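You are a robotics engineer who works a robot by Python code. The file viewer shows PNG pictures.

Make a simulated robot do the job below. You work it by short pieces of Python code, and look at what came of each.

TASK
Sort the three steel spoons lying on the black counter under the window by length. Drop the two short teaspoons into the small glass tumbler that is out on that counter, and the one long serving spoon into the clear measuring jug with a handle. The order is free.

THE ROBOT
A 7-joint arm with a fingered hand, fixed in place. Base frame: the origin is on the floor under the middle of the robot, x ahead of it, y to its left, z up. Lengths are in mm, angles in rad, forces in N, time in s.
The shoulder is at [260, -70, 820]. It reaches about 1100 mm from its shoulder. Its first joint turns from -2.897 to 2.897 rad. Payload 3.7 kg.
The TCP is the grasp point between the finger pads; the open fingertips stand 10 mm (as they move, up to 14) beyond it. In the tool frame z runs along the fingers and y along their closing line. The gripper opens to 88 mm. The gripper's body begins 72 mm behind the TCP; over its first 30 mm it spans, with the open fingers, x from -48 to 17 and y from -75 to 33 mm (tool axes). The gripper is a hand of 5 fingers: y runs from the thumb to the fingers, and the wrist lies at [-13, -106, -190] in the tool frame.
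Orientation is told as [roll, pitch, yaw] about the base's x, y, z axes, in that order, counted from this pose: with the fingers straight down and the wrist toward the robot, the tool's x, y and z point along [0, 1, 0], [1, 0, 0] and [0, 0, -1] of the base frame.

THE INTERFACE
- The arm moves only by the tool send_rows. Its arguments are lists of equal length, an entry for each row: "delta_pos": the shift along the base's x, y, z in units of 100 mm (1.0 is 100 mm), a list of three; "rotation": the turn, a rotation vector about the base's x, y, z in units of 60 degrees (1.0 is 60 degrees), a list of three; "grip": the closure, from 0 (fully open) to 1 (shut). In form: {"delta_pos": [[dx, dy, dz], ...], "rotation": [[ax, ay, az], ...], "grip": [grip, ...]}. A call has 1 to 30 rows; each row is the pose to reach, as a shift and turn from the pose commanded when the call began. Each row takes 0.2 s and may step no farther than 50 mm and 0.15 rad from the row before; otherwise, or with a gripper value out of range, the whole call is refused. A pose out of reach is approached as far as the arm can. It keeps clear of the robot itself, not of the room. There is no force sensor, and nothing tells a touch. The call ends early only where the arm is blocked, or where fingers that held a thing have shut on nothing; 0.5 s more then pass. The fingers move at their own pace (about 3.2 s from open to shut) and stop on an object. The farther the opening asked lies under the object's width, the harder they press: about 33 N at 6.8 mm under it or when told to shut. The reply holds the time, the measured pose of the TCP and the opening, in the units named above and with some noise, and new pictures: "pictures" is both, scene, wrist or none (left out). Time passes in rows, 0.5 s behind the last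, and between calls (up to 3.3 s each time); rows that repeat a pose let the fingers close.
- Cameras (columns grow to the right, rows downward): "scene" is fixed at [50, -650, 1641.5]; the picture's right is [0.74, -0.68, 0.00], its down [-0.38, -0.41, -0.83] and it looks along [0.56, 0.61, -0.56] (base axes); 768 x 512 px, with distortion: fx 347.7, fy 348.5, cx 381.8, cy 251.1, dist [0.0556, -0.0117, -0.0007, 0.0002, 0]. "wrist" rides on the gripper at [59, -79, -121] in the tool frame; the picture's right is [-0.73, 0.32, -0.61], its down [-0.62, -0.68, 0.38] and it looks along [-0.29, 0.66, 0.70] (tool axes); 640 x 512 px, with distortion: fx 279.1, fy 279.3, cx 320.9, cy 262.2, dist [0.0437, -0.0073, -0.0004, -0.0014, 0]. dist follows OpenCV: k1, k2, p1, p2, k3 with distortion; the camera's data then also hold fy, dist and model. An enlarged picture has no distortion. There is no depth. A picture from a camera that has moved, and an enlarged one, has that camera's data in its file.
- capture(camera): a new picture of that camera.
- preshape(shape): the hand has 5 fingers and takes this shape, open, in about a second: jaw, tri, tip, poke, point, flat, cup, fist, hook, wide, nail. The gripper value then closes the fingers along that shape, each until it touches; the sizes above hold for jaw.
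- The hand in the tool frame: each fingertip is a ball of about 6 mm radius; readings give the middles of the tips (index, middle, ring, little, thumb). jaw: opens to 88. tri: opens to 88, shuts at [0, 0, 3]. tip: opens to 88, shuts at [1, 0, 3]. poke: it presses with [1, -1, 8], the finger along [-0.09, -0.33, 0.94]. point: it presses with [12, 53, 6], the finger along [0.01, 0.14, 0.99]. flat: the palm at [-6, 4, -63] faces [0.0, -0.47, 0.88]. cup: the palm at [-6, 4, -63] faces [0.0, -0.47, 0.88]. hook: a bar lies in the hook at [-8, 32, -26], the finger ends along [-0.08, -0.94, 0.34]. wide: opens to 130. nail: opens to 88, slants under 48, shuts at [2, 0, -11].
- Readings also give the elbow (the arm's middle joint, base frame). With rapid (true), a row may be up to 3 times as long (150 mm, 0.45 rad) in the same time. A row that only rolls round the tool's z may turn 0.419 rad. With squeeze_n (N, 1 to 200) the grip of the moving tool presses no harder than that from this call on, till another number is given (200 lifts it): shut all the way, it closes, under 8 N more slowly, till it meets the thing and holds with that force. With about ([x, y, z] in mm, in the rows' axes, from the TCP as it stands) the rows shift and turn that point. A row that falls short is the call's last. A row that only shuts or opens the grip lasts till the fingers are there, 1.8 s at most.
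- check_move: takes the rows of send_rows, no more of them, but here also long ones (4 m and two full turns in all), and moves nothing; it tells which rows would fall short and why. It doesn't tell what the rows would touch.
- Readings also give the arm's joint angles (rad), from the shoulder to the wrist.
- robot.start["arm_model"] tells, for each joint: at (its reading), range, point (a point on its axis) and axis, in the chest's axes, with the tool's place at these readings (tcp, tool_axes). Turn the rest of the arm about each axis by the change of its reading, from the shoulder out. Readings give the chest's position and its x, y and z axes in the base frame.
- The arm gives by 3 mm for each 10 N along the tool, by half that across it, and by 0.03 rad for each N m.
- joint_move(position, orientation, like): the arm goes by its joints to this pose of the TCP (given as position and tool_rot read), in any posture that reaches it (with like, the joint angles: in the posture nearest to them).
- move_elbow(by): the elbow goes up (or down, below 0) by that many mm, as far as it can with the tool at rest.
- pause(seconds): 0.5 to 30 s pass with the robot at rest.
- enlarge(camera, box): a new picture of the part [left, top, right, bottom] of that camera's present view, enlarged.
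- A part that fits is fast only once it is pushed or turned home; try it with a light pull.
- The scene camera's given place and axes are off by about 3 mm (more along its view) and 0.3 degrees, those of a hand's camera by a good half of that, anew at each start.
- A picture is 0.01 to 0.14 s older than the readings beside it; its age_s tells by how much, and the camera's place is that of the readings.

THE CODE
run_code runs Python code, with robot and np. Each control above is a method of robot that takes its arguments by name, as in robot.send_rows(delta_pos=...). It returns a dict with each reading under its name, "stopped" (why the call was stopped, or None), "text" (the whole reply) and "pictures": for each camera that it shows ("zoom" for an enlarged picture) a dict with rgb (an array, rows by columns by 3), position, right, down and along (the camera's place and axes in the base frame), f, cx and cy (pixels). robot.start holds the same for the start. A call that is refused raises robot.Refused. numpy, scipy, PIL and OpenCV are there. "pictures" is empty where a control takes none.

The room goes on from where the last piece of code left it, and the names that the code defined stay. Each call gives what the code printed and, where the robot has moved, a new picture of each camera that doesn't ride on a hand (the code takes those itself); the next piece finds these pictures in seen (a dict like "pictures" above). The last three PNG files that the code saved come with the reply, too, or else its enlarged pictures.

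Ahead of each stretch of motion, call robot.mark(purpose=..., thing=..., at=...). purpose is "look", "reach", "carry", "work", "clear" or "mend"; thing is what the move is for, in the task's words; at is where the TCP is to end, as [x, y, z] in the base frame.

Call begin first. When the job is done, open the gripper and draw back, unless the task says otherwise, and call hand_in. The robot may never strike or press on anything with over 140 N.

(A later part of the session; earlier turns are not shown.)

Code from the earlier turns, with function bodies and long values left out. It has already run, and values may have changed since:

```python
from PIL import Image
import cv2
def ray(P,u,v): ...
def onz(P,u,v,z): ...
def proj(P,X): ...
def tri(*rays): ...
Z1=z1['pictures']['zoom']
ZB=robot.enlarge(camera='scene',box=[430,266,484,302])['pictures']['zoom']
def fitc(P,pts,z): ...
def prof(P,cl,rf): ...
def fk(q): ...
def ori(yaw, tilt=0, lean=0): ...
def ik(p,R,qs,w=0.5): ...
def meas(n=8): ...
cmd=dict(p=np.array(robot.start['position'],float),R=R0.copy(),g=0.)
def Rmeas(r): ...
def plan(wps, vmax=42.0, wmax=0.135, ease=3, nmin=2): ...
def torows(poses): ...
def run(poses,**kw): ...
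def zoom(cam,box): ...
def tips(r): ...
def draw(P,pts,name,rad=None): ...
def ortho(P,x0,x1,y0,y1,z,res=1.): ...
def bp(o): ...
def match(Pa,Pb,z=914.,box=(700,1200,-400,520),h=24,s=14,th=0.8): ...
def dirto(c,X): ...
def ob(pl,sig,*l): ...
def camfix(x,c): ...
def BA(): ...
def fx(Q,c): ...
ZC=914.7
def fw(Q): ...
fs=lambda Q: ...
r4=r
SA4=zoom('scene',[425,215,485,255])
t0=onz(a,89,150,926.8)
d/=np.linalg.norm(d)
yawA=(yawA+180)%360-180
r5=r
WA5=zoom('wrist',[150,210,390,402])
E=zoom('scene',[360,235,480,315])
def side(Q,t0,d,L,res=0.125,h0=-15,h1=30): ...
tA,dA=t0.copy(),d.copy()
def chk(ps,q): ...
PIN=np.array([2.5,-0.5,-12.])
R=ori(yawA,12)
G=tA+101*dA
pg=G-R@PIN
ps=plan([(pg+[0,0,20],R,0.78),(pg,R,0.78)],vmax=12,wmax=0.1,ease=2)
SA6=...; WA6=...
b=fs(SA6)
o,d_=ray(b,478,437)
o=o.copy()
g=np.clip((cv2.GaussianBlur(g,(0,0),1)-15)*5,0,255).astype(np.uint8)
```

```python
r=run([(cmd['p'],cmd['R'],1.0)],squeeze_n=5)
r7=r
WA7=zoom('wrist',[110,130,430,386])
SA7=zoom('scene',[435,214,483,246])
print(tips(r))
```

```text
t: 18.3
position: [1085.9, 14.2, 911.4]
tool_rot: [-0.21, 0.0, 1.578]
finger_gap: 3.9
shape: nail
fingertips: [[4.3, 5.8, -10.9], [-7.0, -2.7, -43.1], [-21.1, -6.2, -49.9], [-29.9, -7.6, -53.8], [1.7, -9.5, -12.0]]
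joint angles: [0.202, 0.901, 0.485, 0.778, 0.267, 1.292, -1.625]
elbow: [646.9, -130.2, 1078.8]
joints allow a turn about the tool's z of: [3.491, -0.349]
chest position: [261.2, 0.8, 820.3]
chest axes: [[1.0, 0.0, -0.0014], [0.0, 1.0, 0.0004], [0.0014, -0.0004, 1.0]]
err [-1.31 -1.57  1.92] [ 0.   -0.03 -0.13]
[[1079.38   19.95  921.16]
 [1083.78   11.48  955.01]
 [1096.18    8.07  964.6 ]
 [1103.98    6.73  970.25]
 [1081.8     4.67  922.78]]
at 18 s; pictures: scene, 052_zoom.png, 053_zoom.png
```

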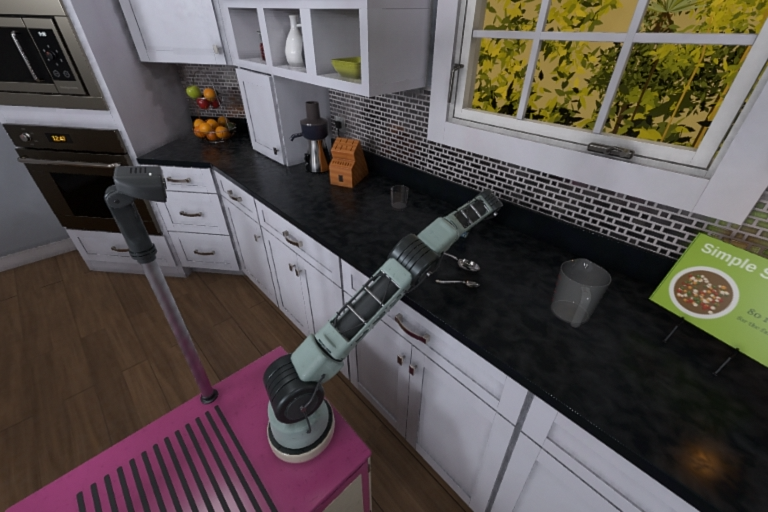

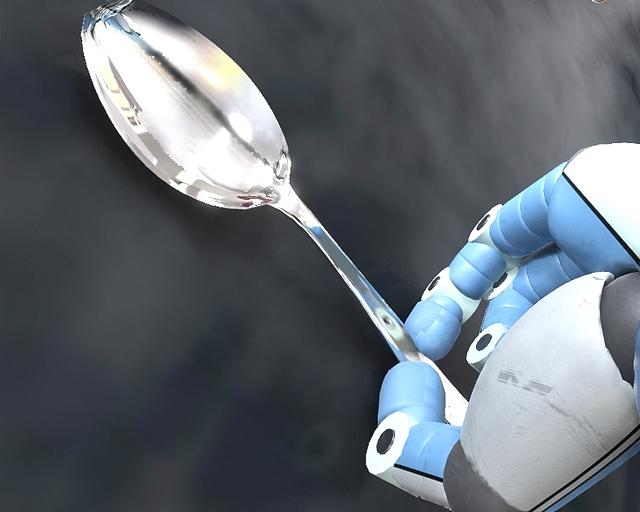

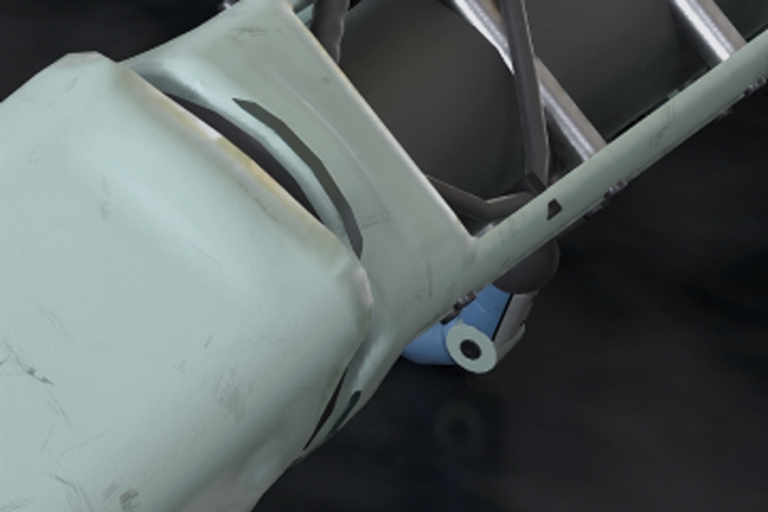

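```python
robot.mark(purpose='carry',thing='first teaspoon',at=[1080,350,1020])
p=cmd['p'].copy();R=cmd['R']
ps=[(p+[0,0,h],R,1.0) for h in (6,14,22,30,38)]
if chk(ps,r7['joint angles']):
    r=run(ps);r8=r
    WA8=zoom('wrist',[110,110,450,382])
    SA8=zoom('scene',[420,200,495,250])
```

```text
rows 5 elbow z [1076, 1075, 1075, 1074, 1072] ikerr 0.0 q [ 0.17  0.92  0.48  0.64  0.26  1.39 -1.58]
every row is in reach
fingertips at the last pose, as now bent (base frame): [[1079.0, 21.0, 956.0], [1084.0, 12.0, 990.0], [1096.0, 9.0, 1000.0], [1104.0, 8.0, 1006.0], [1081.0, 5.0, 958.0]]
t: 19.7
position: [1085.8, 14.8, 946.2]
tool_rot: [-0.21, 0.002, 1.578]
finger_gap: 2.4
shape: nail
fingertips: [[3.1, 4.2, -10.8], [-7.3, -2.2, -46.4], [-21.1, -5.0, -52.0], [-31.5, -5.2, -57.3], [1.9, -8.8, -11.2]]
joint angles: [0.183, 0.904, 0.482, 0.682, 0.26, 1.372, -1.588]
elbow: [646.4, -123.0, 1081.0]
joints allow a turn about the tool's z of: [3.316, -0.175]
chest position: [261.2, 0.8, 820.3]
chest axes: [[1.0, 0.0, -0.0015], [0.0, 1.0, 0.0004], [0.0015, -0.0004, 1.0]]
err [-1.41 -0.97 -1.28] [-0.11 -0.03 -0.13]
at 20 s; pictures: scene, 057_zoom.png, 058_zoom.png
```

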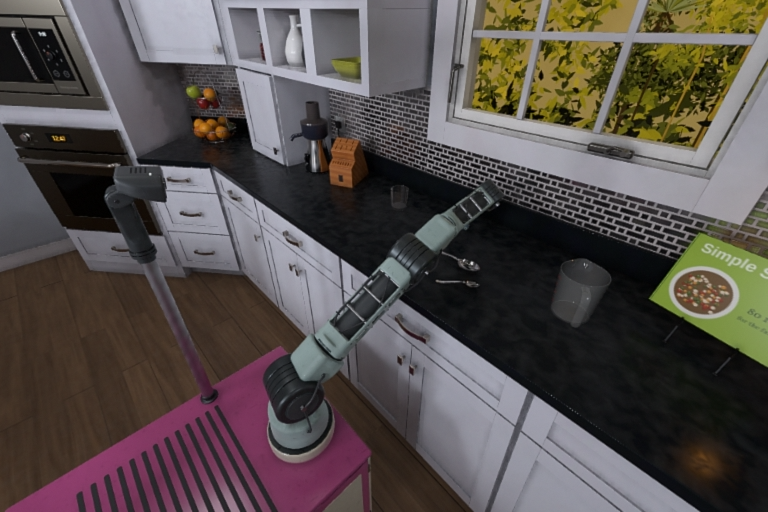

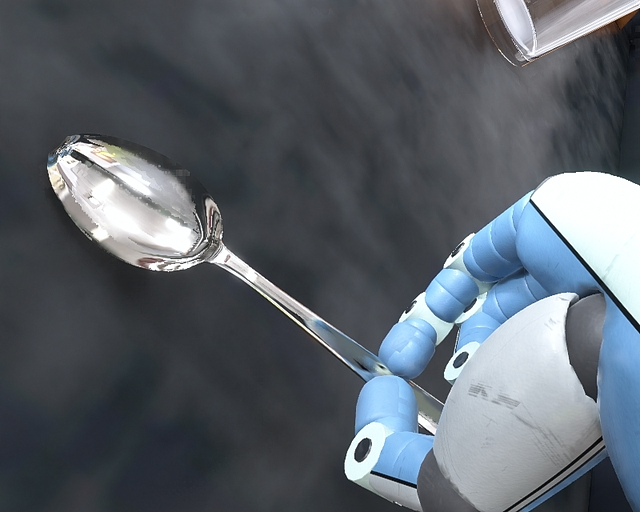

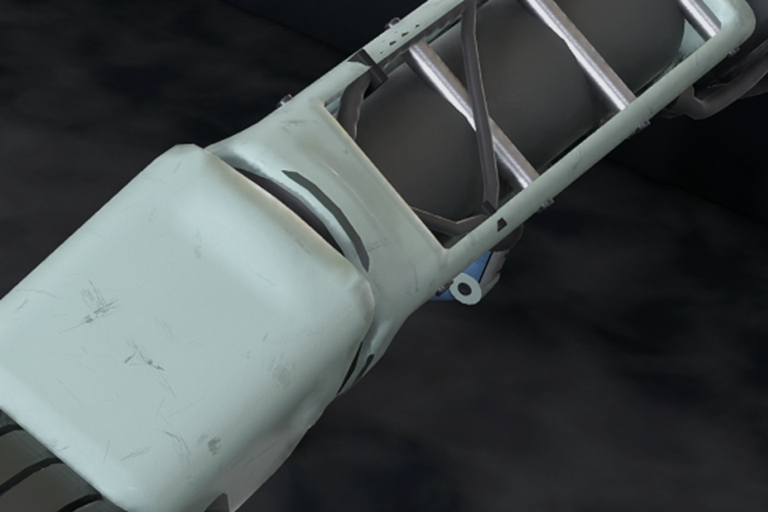

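```python
cmd['p']=cmd['p']+[-1.4,-1.1,-1.2]
PIN=np.array([2.5,-2.,-11.])
def pin(P,R,g=1.0): return (np.array(P,float)-R@PIN,R,g)
def atdist(Q,u,v,C,L):
    o,d=ray(Q,u,v);b_=d@(C-o);disc=b_*b_-((C-o)@(C-o)-L*L)
    return [o+d*(b_+s*np.sqrt(max(disc,0))) for s in (-1,1)]
C=cmd['p']+cmd['R']@PIN
print(C,atdist(fw(WA8),56,146,C,101))
TUM=np.array([1077.5,350.6])
ps=plan([pin([1050,16,1005],ori(90,22)),pin([1025,40,1050],ori(88,33)),pin([1055,240,1122],ori(83,43)),pin([1082,350,1128],ori(80,45))],vmax=28,wmax=0.08)
robot.mark(purpose='carry',thing='first teaspoon',at=[1090,350,1025])
if chk(ps,r8['joint angles']):
    r=run(ps,pictures='wrist');r9=r
    W9=r['pictures']['wrist'];Image.fromarray(W9['rgb']).resize((1280,1024),Image.LANCZOS).save('w.png')
    SA9=zoom('scene',[345,135,465,215]);Image.fromarray(SA9['rgb']).save('b.png')
```

```text
[1081.1    12.62  956.52] [array([993.48, -25.79, 988.9 ]), array([985.24,  13.37, 924.73])]
rows 19 elbow z [1089, 1114, 1143, 1168, 1188, 1200, 1202, 1203, 1201, 1199, 1194, 1189, 1182, 1173, 1159, 1140, 1112, 1070, 1055] ikerr 3.3 q [-0.43  0.96  0.24  0.19 -0.06  1.03 -1.2 ]
would fall short: row 19 (row 19: the arm is stretched; short by 11.0 mm and 0.0 rad; no clear posture reaches the last pose from here; it does with the tool turned by [0.192, -0.419, 0.262] rad about the base axes)
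fingertips at the last pose, as now bent (base frame): [[1083.0, 357.0, 1128.0], [1064.0, 353.0, 1160.0], [1069.0, 349.0, 1174.0], [1072.0, 348.0, 1184.0], [1081.0, 343.0, 1129.0]]
at 20 s; pictures: scene
```

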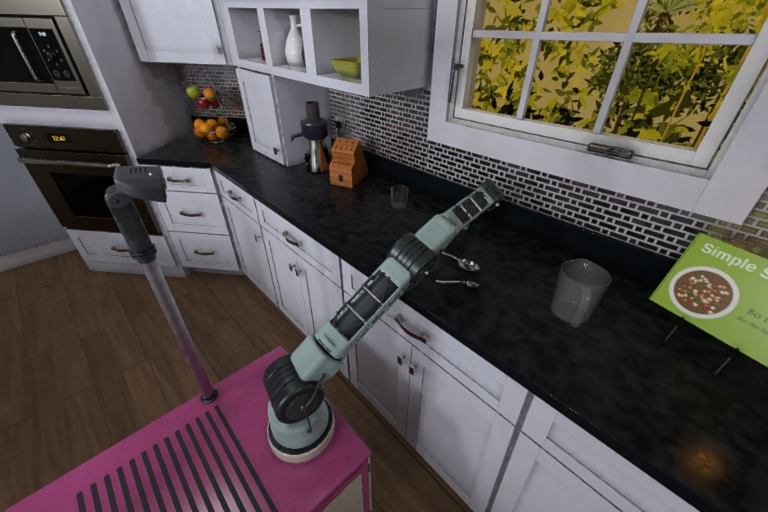

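```python
def chk(ps,q,zmin=1060):
    q=np.array(q,float);zs=[];es=[]
    for p,R,g in ps:
        q,e=ik(np.array(p,float),R,q);zs.append(round(fk(q)[2][3][2]));es.append(e)
    print('rows',len(ps),'elbow z',zs,'ikerr',max(es),'q',q)
    st=int(np.ceil(len(ps)/30));sub=ps[::-1][::st][::-1]
    t=robot.check_move(**torows(sub))['text'];print(t);return t.startswith('every row is in reach') and min(zs)>zmin
ps=plan([pin([1050,16,1005],ori(90,24)),pin([1025,40,1050],ori(89,37)),pin([1055,240,1122],ori(87,56)),pin([1082,350,1126],ori(85,62))],vmax=28,wmax=0.08)
if chk(ps,r8['joint angles']):
    r=run(ps,pictures='wrist');r9=r
    W9=r['pictures']['wrist'];Image.fromarray(W9['rgb']).resize((1280,1024),Image.LANCZOS).save('w.png')
    SA9=zoom('scene',[345,135,465,215]);Image.fromarray(SA9['rgb']).save('b.png')
```

```text
rows 20 elbow z [1088, 1111, 1139, 1161, 1181, 1196, 1206, 1209, 1211, 1211, 1210, 1208, 1205, 1201, 1195, 1188, 1178, 1165, 1155, 1150] ikerr 0.0 q [-0.36  0.71  0.25  0.8   0.01  0.47 -1.45]
every row is in reach
fingertips at the last pose, as now bent (base frame): [[1082.0, 357.0, 1126.0], [1055.0, 353.0, 1151.0], [1056.0, 350.0, 1166.0], [1057.0, 348.0, 1177.0], [1081.0, 343.0, 1127.0]]
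t: 24.7
position: [1093.6, 352.8, 1124.2]
tool_rot: [-1.081, -0.004, 1.483]
finger_gap: 2.4
shape: nail
fingertips: [[3.1, 4.2, -10.8], [-7.3, -2.2, -46.4], [-21.1, -5.0, -52.0], [-31.5, -5.2, -57.3], [3.9, -8.8, -10.8]]
joint angles: [-0.351, 0.703, 0.271, 0.801, -0.024, 0.471, -1.421]
elbow: [570.1, 54.8, 1150.4]
joints allow a turn about the tool's z of: [1.222, -0.349]
chest position: [261.1, 1.3, 820.3]
chest axes: [[1.0, 0.0001, -0.0014], [-0.0001, 1.0, -0.0002], [0.0014, 0.0002, 1.0]]
err [0.58 1.76 1.16] [ 0.23  0.04 -0.03]
at 25 s; pictures: scene, w.png, b.png
```

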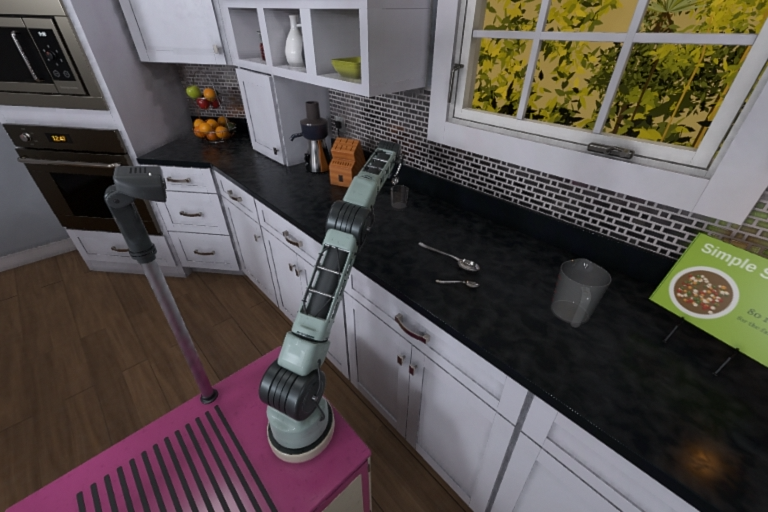

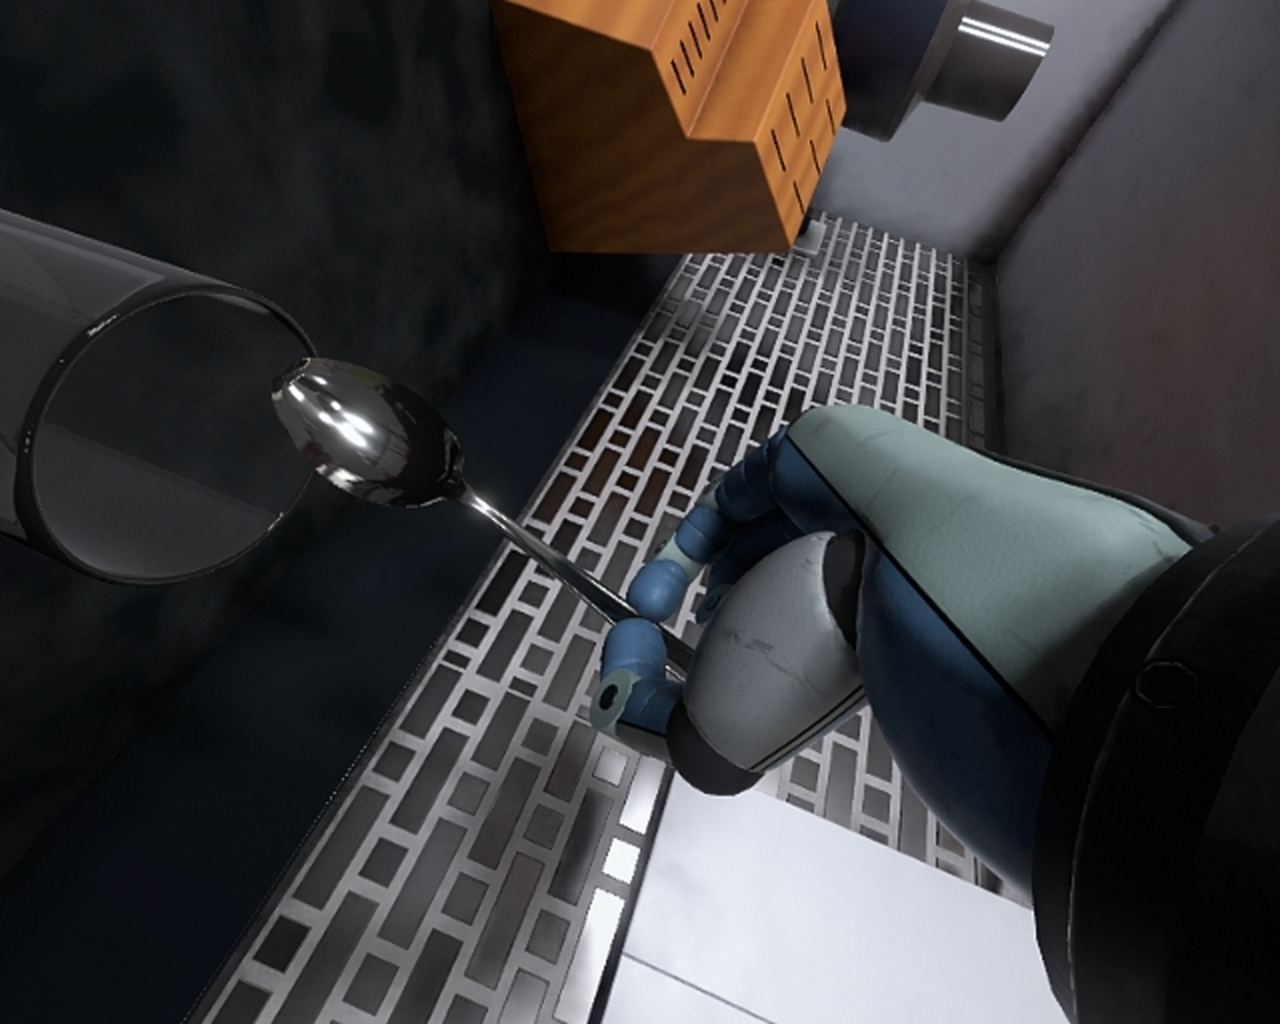

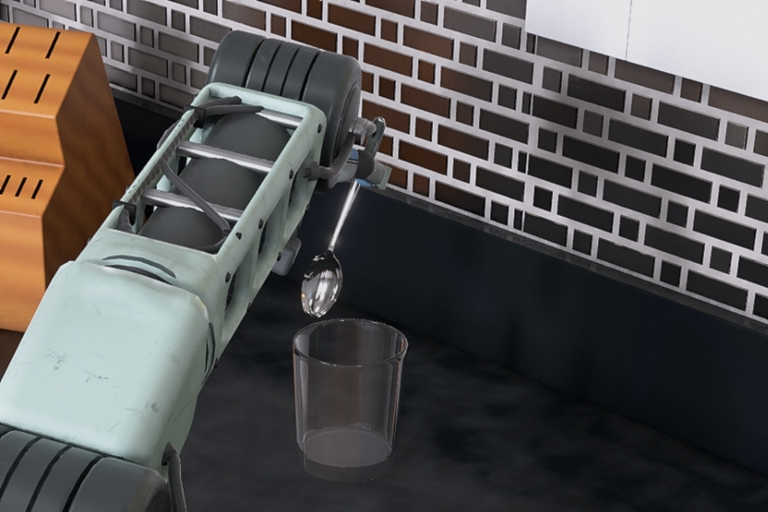

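```python
a,b=fw(W9),fs(SA9)
tip=tri(ray(a,283/2-.25,372/2-.25),ray(b,314,317));nk=tri(ray(a,462/2-.25,492/2-.25),ray(b,331,250));print(tip,nk,tips(r9)[[0,4]])
print(fitc(a,np.array([(14,480),(60,355),(200,281),(295,320),(140,586),(60,560),(270,535)])/2-.25,1006))
print(tips(r9), W9['position'])
```

```text
(array([1053.98,  363.18, 1027.41]), [0.61, 0.61]) (array([1063.85,  357.43, 1075.18]), [0.37, 0.37]) [[1083.02  357.94 1126.56]
 [1081.51  345.02 1125.8 ]]
(array([1078.95,  352.71,   40.7 ]), np.float64(0.7397069435819361))
[[1083.02  357.94 1126.56]
 [1056.03  353.78 1152.46]
 [1057.33  350.8  1167.26]
 [1057.52  350.54 1178.93]
 [1081.51  345.02 1125.8 ]] [ 952.5  285.9 1128.9]
at 25 s; pictures: none, as the robot has not moved
```

```python
p=cmd['p'].copy();R=cmd['R']
pe=p+[10,-5,-96]
robot.mark(purpose='carry',thing='first teaspoon',at=pe.tolist())
ps=plan([(p+[8,-4,-25],R,1.0),(pe,R,1.0)],vmax=20)
if chk(ps,r9['joint angles']):
    r=run(ps)
    Image.fromarray(zoom('scene',[365,165,437,213])['rgb']).save('a.png')
    if not r['stopped']:
        robot.mark(purpose='clear',thing='first teaspoon',at=pe.tolist())
        r=run([(pe,R,0.75)],pictures='wrist');r10=r
        Image.fromarray(r['pictures']['wrist']['rgb']).resize((960,768),Image.LANCZOS).save('w.png')
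        Image.fromarray(zoom('scene',[365,165,437,213])['rgb']).save('b.png')
```

```text
rows 7 elbow z [1148, 1147, 1147, 1148, 1147, 1147, 1146] ikerr 0.0 q [-0.29  0.72  0.32  1.03 -0.01  0.25 -1.48]
every row is in reach
fingertips at the last pose, as now bent (base frame): [[1092.0, 352.0, 1030.0], [1065.0, 348.0, 1055.0], [1066.0, 345.0, 1070.0], [1067.0, 343.0, 1081.0], [1091.0, 338.0, 1030.0]]
t: 27.2
position: [1104.2, 347.8, 1027.8]
tool_rot: [-1.082, -0.002, 1.482]
finger_gap: 2.4
shape: nail
fingertips: [[3.1, 4.2, -10.8], [-7.3, -2.2, -46.4], [-21.1, -5.0, -52.0], [-31.5, -5.2, -57.3], [3.9, -8.8, -10.8]]
joint angles: [-0.293, 0.714, 0.321, 1.025, -0.019, 0.248, -1.463]
elbow: [576.2, 41.2, 1147.2]
joints allow a turn about the tool's z of: [2.793, -0.698]
chest position: [261.1, 1.3, 820.3]
chest axes: [[1.0, 0.0, -0.0014], [0.0, 1.0, -0.0003], [0.0014, 0.0003, 1.0]]
err [1.18 1.76 0.76] [ 0.11 -0.   -0.09]
t: 28.7
position: [1103.8, 347.9, 1027.6]
tool_rot: [-1.082, -0.004, 1.482]
finger_gap: 22.1
shape: nail
fingertips: [[2.1, 16.7, -10.7], [-7.3, -2.8, -39.9], [-20.8, -5.3, -47.1], [-31.5, -6.1, -53.5], [1.5, -18.0, -10.8]]
joint angles: [-0.293, 0.712, 0.321, 1.026, -0.019, 0.248, -1.463]
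elbow: [576.2, 41.2, 1147.2]
joints allow a turn about the tool's z of: [2.793, -0.698]
chest position: [261.1, 1.3, 820.3]
chest axes: [[1.0, 0.0, -0.0014], [0.0, 1.0, -0.0003], [0.0014, 0.0003, 1.0]]
err [0.78 1.86 0.56] [ 0.23 -0.01 -0.09]
at 29 s; pictures: scene, a.png, w.png, b.png
```

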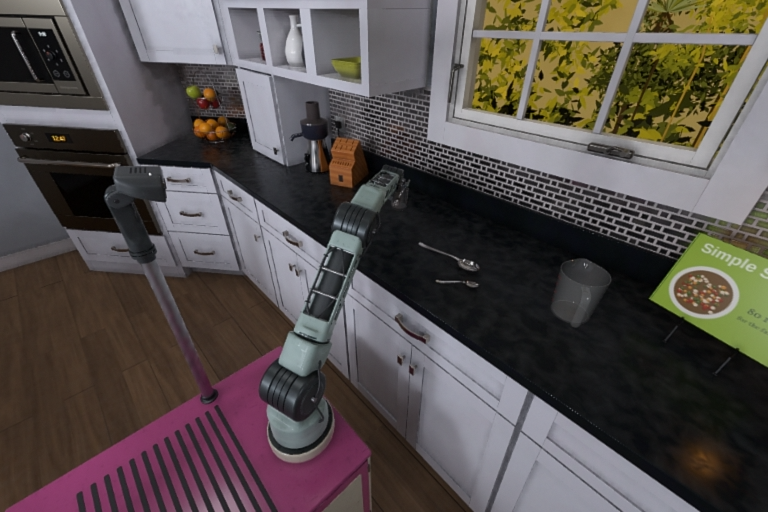

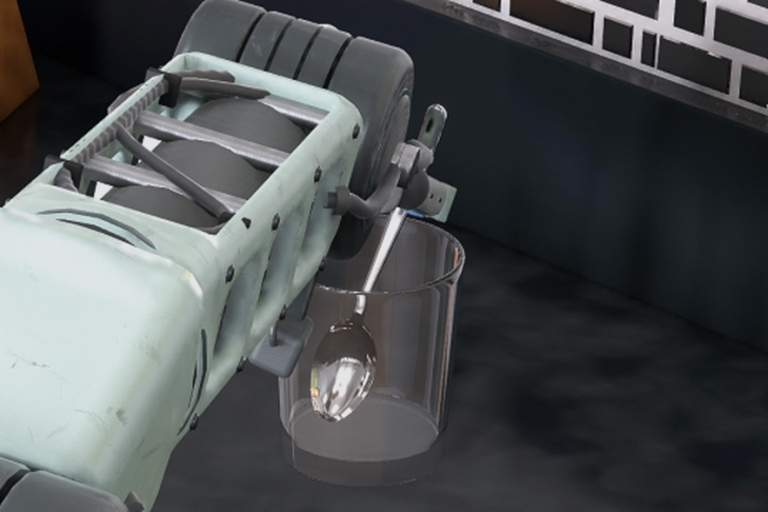

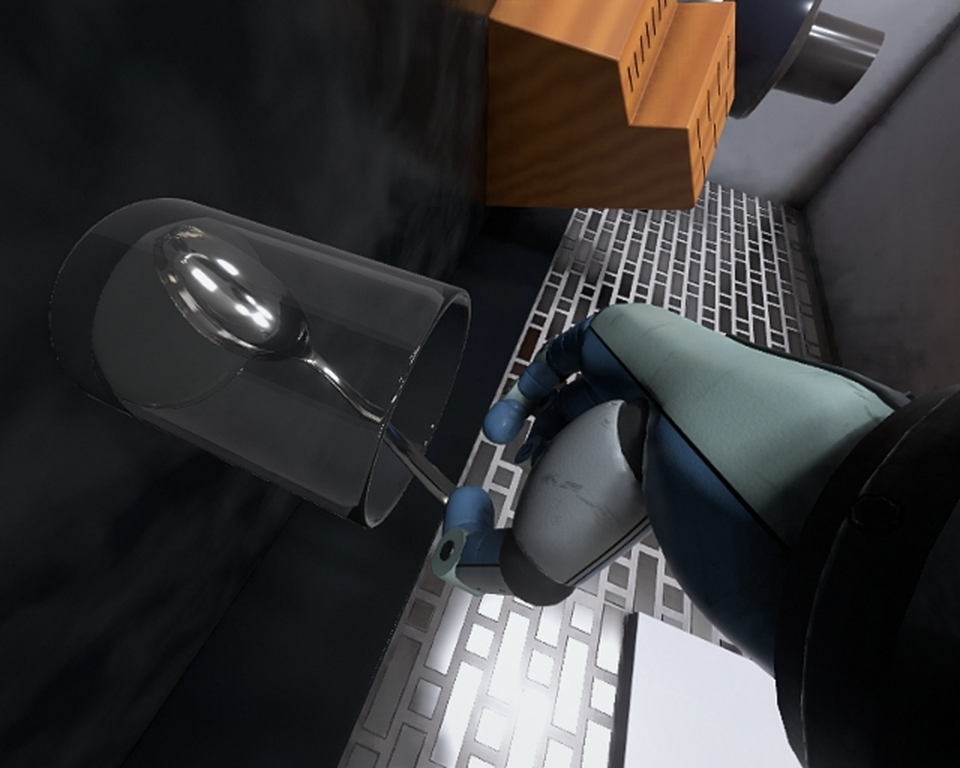

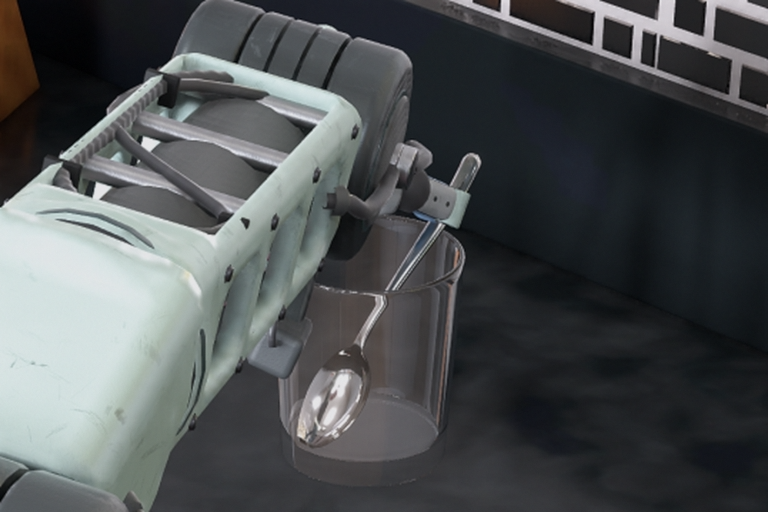

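```python
b=fs(ZB)
tB=onz(b,704,266,ZC+11.5);hB=onz(b,84,208,ZC+3.3);print(tB,hB,onz(b,503,232,ZC+11.7))
dB=hB-tB;dB[2]=0;print(np.linalg.norm(dB));dB/=np.linalg.norm(dB)
yawB=np.degrees(np.arctan2(dB[1],dB[0]))-90
GB=tB+103*dB;print(GB,yawB)
Image.fromarray(side(b,tB,dB,140)).save('c.png')
C=cmd['p']+cmd['R']@PIN;R=cmd['R']
ps=plan([pin(C+[-45,-5,25],R,0.75),pin([900,60,1040],ori(52,22),0.75),pin([GB[0],GB[1],ZC+45],ori(yawB,3),0.75)])
if chk(ps,r10['joint angles']):
    robot.mark(purpose='reach',thing='second teaspoon',at=[GB[0],GB[1],909])
    r=run(ps);r11=r
    WB1=zoom('wrist',[140,200,460,456]);draw(fw(WB1),tips(r)[[0,4]],'a.png',6)
    SB1=zoom('scene',[415,250,490,300]);draw(fs(SB1),tips(r)[[0,4]],'b.png',6);print(tips(r))
```

```text
[ 868.23 -224.4   926.2 ] [ 789.56 -110.23  918.  ] [ 844.55 -186.59  926.4 ]
138.64754022963382
[ 809.78 -139.58  926.2 ] 34.56987991958448
rows 17 elbow z [1157, 1177, 1200, 1220, 1234, 1245, 1254, 1260, 1265, 1269, 1273, 1277, 1279, 1280, 1280, 1279, 1279] ikerr 0.0 q [ 0.2   0.12 -0.09  1.9   0.69  0.78 -1.32]
every row is in reach
fingertips at the last pose, as now bent (base frame): [[826.0, -129.0, 960.0], [813.0, -146.0, 989.0], [819.0, -159.0, 997.0], [824.0, -167.0, 1005.0], [797.0, -149.0, 960.0]]
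t: 33.1
position: [813.6, -139.0, 949.5]
tool_rot: [-0.051, -0.001, 0.606]
finger_gap: 22.2
shape: nail
fingertips: [[2.1, 16.7, -10.7], [-7.3, -2.8, -39.9], [-21.2, -6.1, -46.1], [-29.5, -7.2, -52.1], [1.5, -18.0, -10.8]]
joint angles: [0.192, 0.112, -0.089, 1.899, 0.691, 0.78, -1.319]
elbow: [350.9, -91.1, 1276.6]
joints allow a turn about the tool's z of: [0.524, -2.793]
chest position: [260.8, 0.7, 820.4]
chest axes: [[1.0, -0.0001, -0.001], [0.0001, 1.0, 0.0005], [0.001, -0.0005, 1.0]]
err [0.43 1.98 0.65] [ 0.1  -0.    0.15]
[[ 825.81 -127.32  960.1 ]
 [ 814.26 -144.94  989.72]
 [ 819.27 -157.97  996.61]
 [ 822.91 -165.16 1003.03]
 [ 797.63 -147.57  960.19]]
at 33 s; pictures: scene, c.png, a.png, b.png
```

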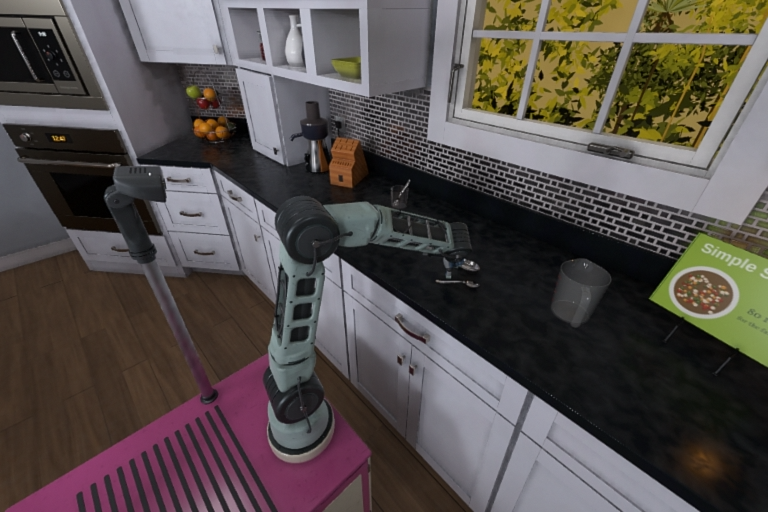

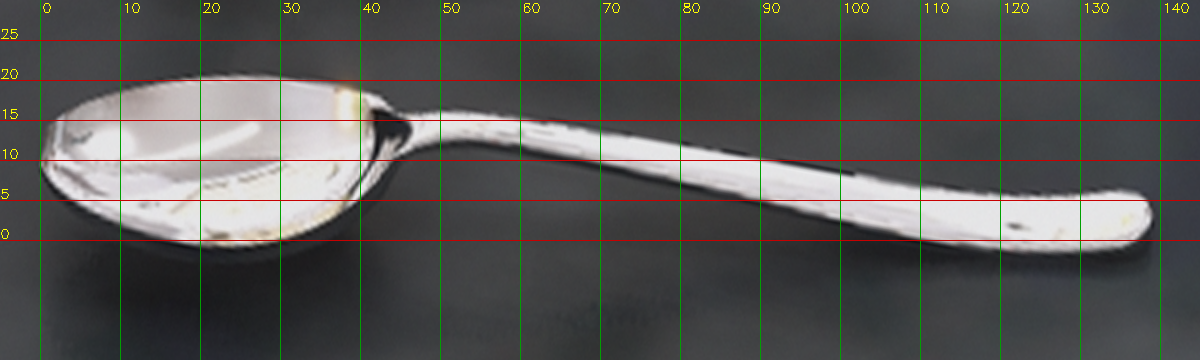

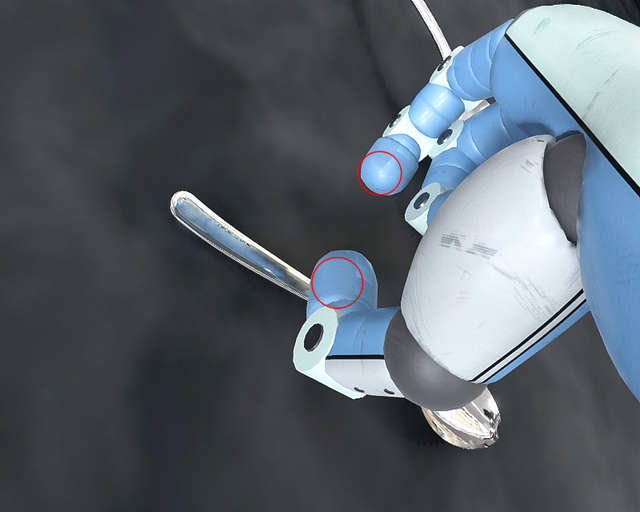

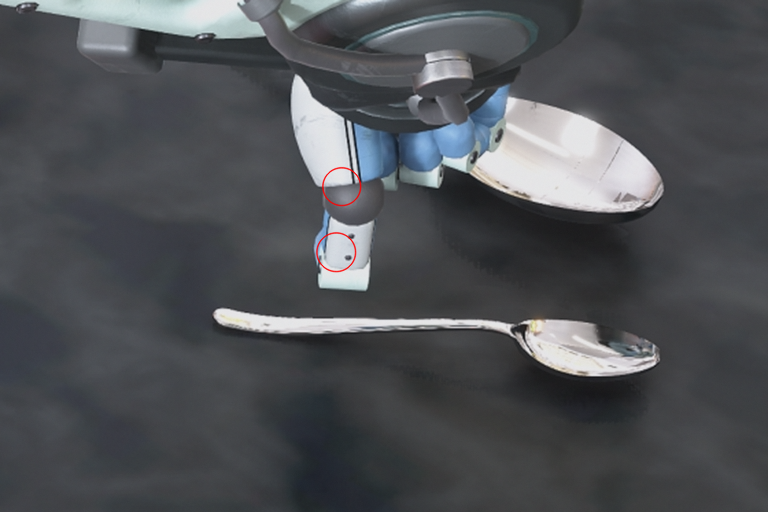

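```python
a,b=fw(WB1),fs(SB1)
print('handle tip',tri(ray(a,173,196),ray(b,213,314)),onz(a,173,196,ZC+3.3))
print('bowl tip',tri(ray(a,494,441),ray(b,660,355)),onz(a,494,441,ZC+11.5))
X=onz(a,290,277,ZC+5.2);print(X,(X-tB)[:2]@dB[:2],np.cross(dB,X-tB)[2])
Rm=Rmeas(r11);pm=np.array(r11['position'])
def totool_plane(Q,u,v,ax,val):
    o,d=ray(Q,u,v);o=Rm.T@(o-pm);d=Rm.T@d;return o+d*(val-o[ax])/d[ax]
print('mid DIP',totool_plane(a,421,200,0,-2),'mid PIP',totool_plane(a,445,136,0,-2))
print('ring DIP',totool_plane(b,440,177,1,10),'little DIP',totool_plane(b,476,160,1,8),'little PIP',totool_plane(b,500,135,1,25))
print('cam corner',totool_plane(b,80,55,2,-115),totool_plane(b,110,72,2,-110))
```

```text
handle tip (array([ 788.13, -110.91,  919.  ]), [0.01, 0.01]) [ 788.66 -110.79  918.  ]
bowl tip (array([ 863.19, -226.12,  928.22]), [1.8, 1.8]) [ 862.71 -226.52  926.2 ]
[ 813.9  -145.62  919.9 ] 95.69344534788569 0.03587392483886731
mid DIP [ -2.     3.32 -28.41] mid PIP [ -2.    24.87 -29.69]
ring DIP [-28.17  10.   -22.66] little DIP [-38.58   8.   -31.8 ] little PIP [-45.47  25.   -30.07]
cam corner [  75.25  -74.14 -115.  ] [  66.6   -74.14 -110.  ]
at 33 s; pictures: none, as the robot has not moved
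```

```python
cmd['p']=cmd['p']+[0.5,1.9,0.6]
GB=tB+101*dB;GB[2]=919.3
R=ori(yawB-0.5,4)
ps=plan([pin(GB,R,0.79)],vmax=14,ease=2)
robot.mark(purpose='reach',thing='second teaspoon',at=ps[-1][0].tolist())
r=run(ps)
if not r['stopped']:
    Image.fromarray(zoom('wrist',[200,220,420,396])['rgb']).save('c.png')
    r=run([(cmd['p'],cmd['R'],1.0)],squeeze_n=5);r12=r
    Image.fromarray(zoom('wrist',[200,220,420,396])['rgb']).save('a.png')
    Image.fromarray(zoom('scene',[422,258,488,302])['rgb']).save('b.png');print(tips(r))
```

```text
t: 34.4
position: [814.7, -143.6, 907.5]
tool_rot: [-0.064, -0.003, 0.591]
finger_gap: 18.1
shape: nail
fingertips: [[1.9, 12.7, -11.5], [-7.0, -4.2, -41.0], [-20.9, -5.3, -47.7], [-29.7, -6.2, -53.3], [1.7, -13.7, -12.0]]
joint angles: [0.206, 0.141, -0.079, 1.969, 0.764, 0.688, -1.414]
elbow: [364.0, -95.1, 1277.1]
joints allow a turn about the tool's z of: [0.524, -2.967]
chest position: [260.8, 0.7, 820.4]
chest axes: [[1.0, 0.0, -0.001], [0.0, 1.0, 0.0005], [0.001, -0.0005, 1.0]]
err [ 0.3  -0.79 -1.  ] [ 0.37  0.04 -0.21]
t: 35.7
position: [814.5, -143.9, 909.3]
tool_rot: [-0.064, -0.002, 0.589]
finger_gap: 5.4
shape: nail
fingertips: [[4.7, 7.1, -9.9], [-7.4, -3.6, -42.7], [-21.2, -6.4, -49.3], [-30.0, -6.6, -54.0], [2.6, -9.4, -12.4]]
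joint angles: [0.204, 0.141, -0.079, 1.967, 0.763, 0.688, -1.412]
elbow: [364.0, -95.1, 1277.1]
joints allow a turn about the tool's z of: [0.524, -2.967]
chest position: [260.8, 0.7, 820.4]
chest axes: [[1.0, 0.0, -0.001], [0.0, 1.0, 0.0005], [0.001, -0.0005, 1.0]]
err [ 0.1  -1.09  0.8 ] [ 0.34  0.09 -0.32]
[[ 817.43 -135.54  918.89]
 [ 814.02 -149.82  952.38]
 [ 819.1  -162.48  959.84]
 [ 823.63 -169.65  965.09]
 [ 804.78 -146.32  921.49]]
at 36 s; pictures: scene, c.png, a.png, b.png
```

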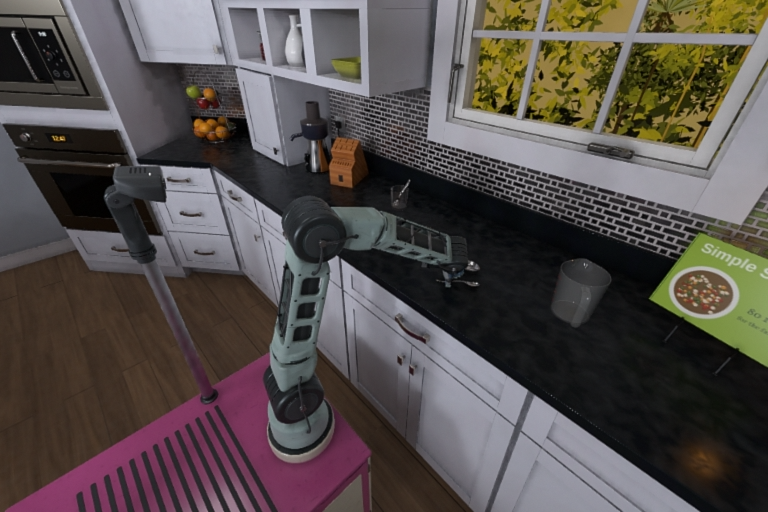

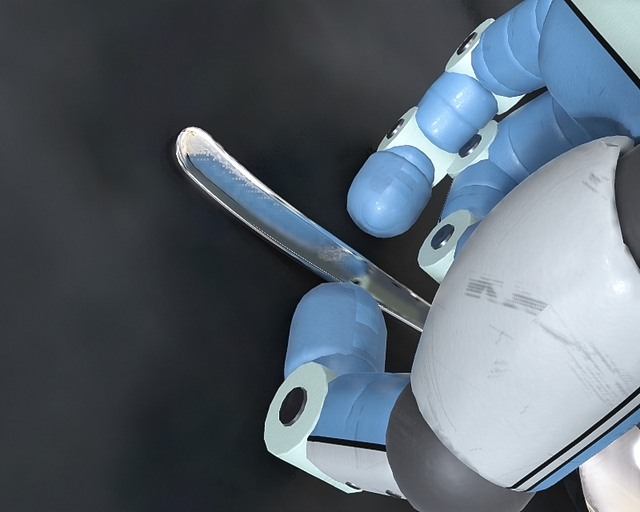

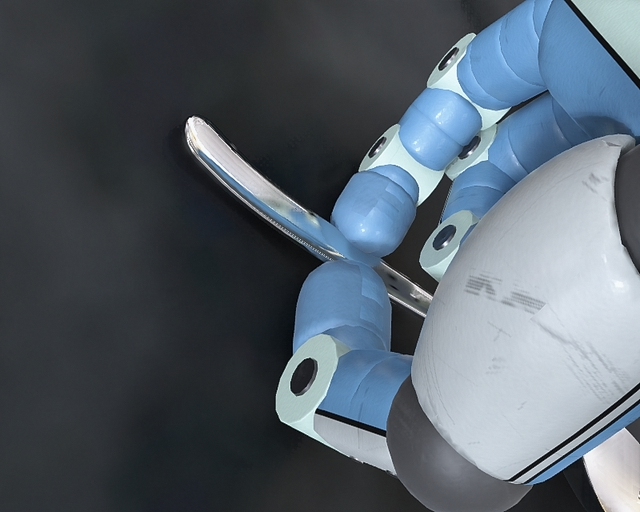

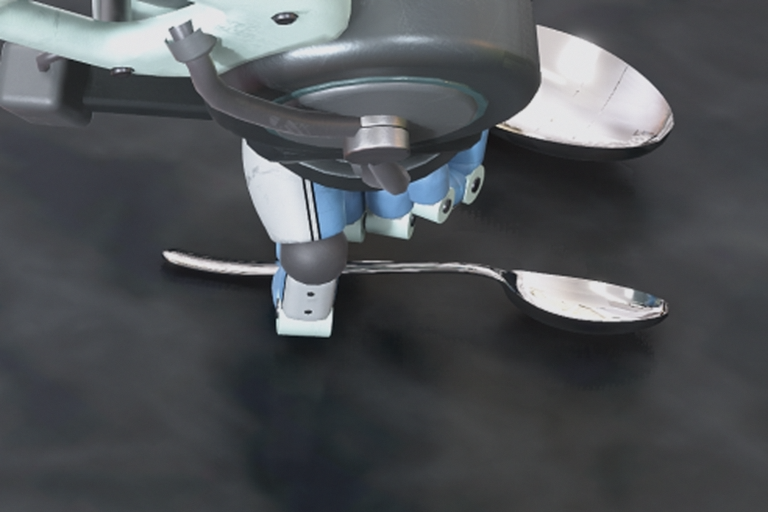

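```python
robot.mark(purpose='carry',thing='second teaspoon',at=[1085,365,1040])
ps=[pin(GB+[0,0,h]-dB*(101-np.sqrt(101**2-h*h)),ori(yawB-0.5,t)) for h,t in ((6,4),(14,1),(22,-3),(30,-7),(38,-11))]
if chk(ps,r12['joint angles']):
    r=run(ps);r13=r
    Image.fromarray(zoom('wrist',[200,200,420,376])['rgb']).save('a.png')
    Image.fromarray(zoom('scene',[422,252,488,296])['rgb']).save('b.png');print(tips(r))
```

```text
rows 5 elbow z [1276, 1275, 1274, 1271, 1269] ikerr 0.0 q [ 0.25  0.21 -0.1   1.81  0.78  1.01 -1.27]
every row is in reach
fingertips at the last pose, as now bent (base frame): [[821.0, -143.0, 957.0], [822.0, -162.0, 987.0], [828.0, -176.0, 990.0], [833.0, -185.0, 993.0], [809.0, -153.0, 958.0]]
t: 37.1
position: [815.6, -147.3, 946.2]
tool_rot: [0.191, 0.005, 0.591]
finger_gap: 3.6
shape: nail
fingertips: [[3.3, 5.2, -11.6], [-7.0, -2.3, -48.0], [-21.3, -4.6, -54.7], [-30.7, -5.2, -58.8], [2.6, -9.4, -12.4]]
joint angles: [0.251, 0.199, -0.103, 1.81, 0.771, 1.005, -1.265]
elbow: [386.2, -106.1, 1267.4]
joints allow a turn about the tool's z of: [3.491, -2.094]
chest position: [260.9, 0.7, 820.4]
chest axes: [[1.0, 0.0001, -0.0011], [-0.0001, 1.0, 0.0006], [0.0011, -0.0006, 1.0]]
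err [-1.39 -0.79  0.17] [-0.21  0.21 -0.21]
[[ 819.39 -143.51  958.19]
 [ 822.79 -161.73  992.01]
 [ 829.42 -175.71  995.88]
 [ 834.51 -184.35  998.13]
 [ 807.74 -152.34  958.91]]
at 37 s; pictures: scene, a.png, b.png
```

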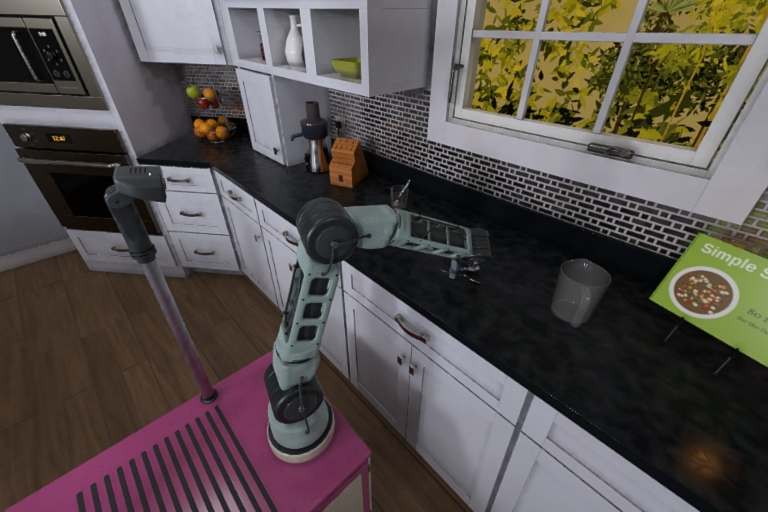

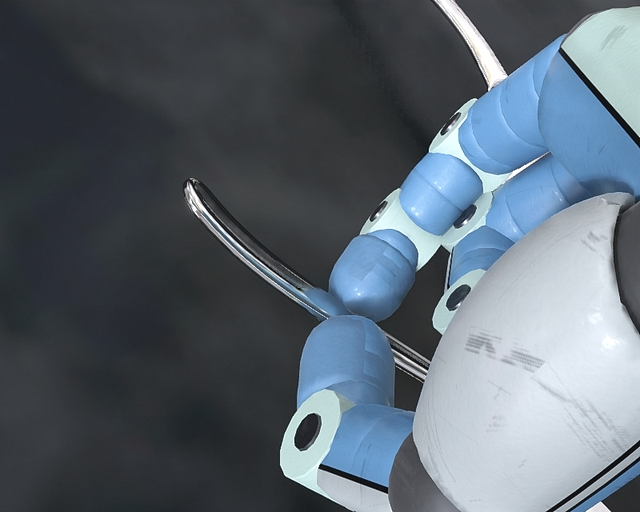

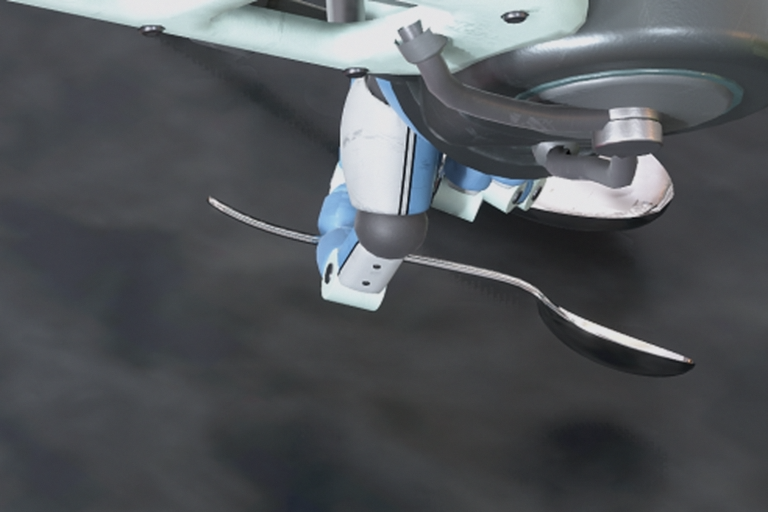

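```python
ps=plan([pin([835,-140,1035],ori(28,-46)),pin([925,50,1100],ori(0,-60)),pin([1045,300,1124],ori(-26,-62)),pin([1082,370,1124],ori(-30,-62))],vmax=32,wmax=0.11)
if chk(ps,r13['joint angles']):
    r=run(ps,pictures='wrist');r14=r
    W14=r['pictures']['wrist'];Image.fromarray(W14['rgb']).resize((1280,1024),Image.LANCZOS).save('w.png')
    S14=zoom('scene',[355,140,460,210]);Image.fromarray(S14['rgb']).save('b.png');print(tips(r))
```

```text
rows 27 elbow z [1268, 1266, 1262, 1258, 1254, 1250, 1246, 1251, 1255, 1258, 1260, 1261, 1262, 1262, 1261, 1260, 1258, 1255, 1250, 1244, 1237, 1226, 1211, 1191, 1167, 1148, 1138] ikerr 0.0 q [-0.82  0.76 -0.75  0.91  0.7   0.44  1.04]
every row is in reach
fingertips at the last pose, as now bent (base frame): [[1088.0, 365.0, 1124.0], [1063.0, 336.0, 1133.0], [1055.0, 327.0, 1123.0], [1050.0, 321.0, 1116.0], [1075.0, 371.0, 1124.0]]
t: 43.7
position: [1087.7, 374.2, 1116.3]
tool_rot: [1.084, 0.004, -0.525]
finger_gap: 2.7
shape: nail
fingertips: [[2.6, 5.2, -11.3], [-7.0, -2.3, -48.0], [-21.3, -4.6, -54.7], [-30.7, -5.2, -58.8], [2.6, -9.4, -12.4]]
joint angles: [-0.801, 0.738, -0.702, 0.925, 0.632, 0.429, 1.066]
elbow: [516.5, 153.0, 1141.1]
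joints allow a turn about the tool's z of: [0.524, -0.349]
chest position: [260.9, 1.2, 819.7]
chest axes: [[1.0, 0.0001, -0.0013], [-0.0001, 1.0, -0.0005], [0.0013, 0.0005, 1.0]]
err [-0.3  -2.19 -0.33] [ 0.21  0.14 -0.08]
[[1087.83  363.99 1123.86]
 [1062.86  335.78 1132.58]
 [1054.52  326.04 1123.08]
 [1049.96  319.41 1116.69]
 [1074.71  370.46 1124.44]]
at 44 s; pictures: scene, w.png, b.png
```

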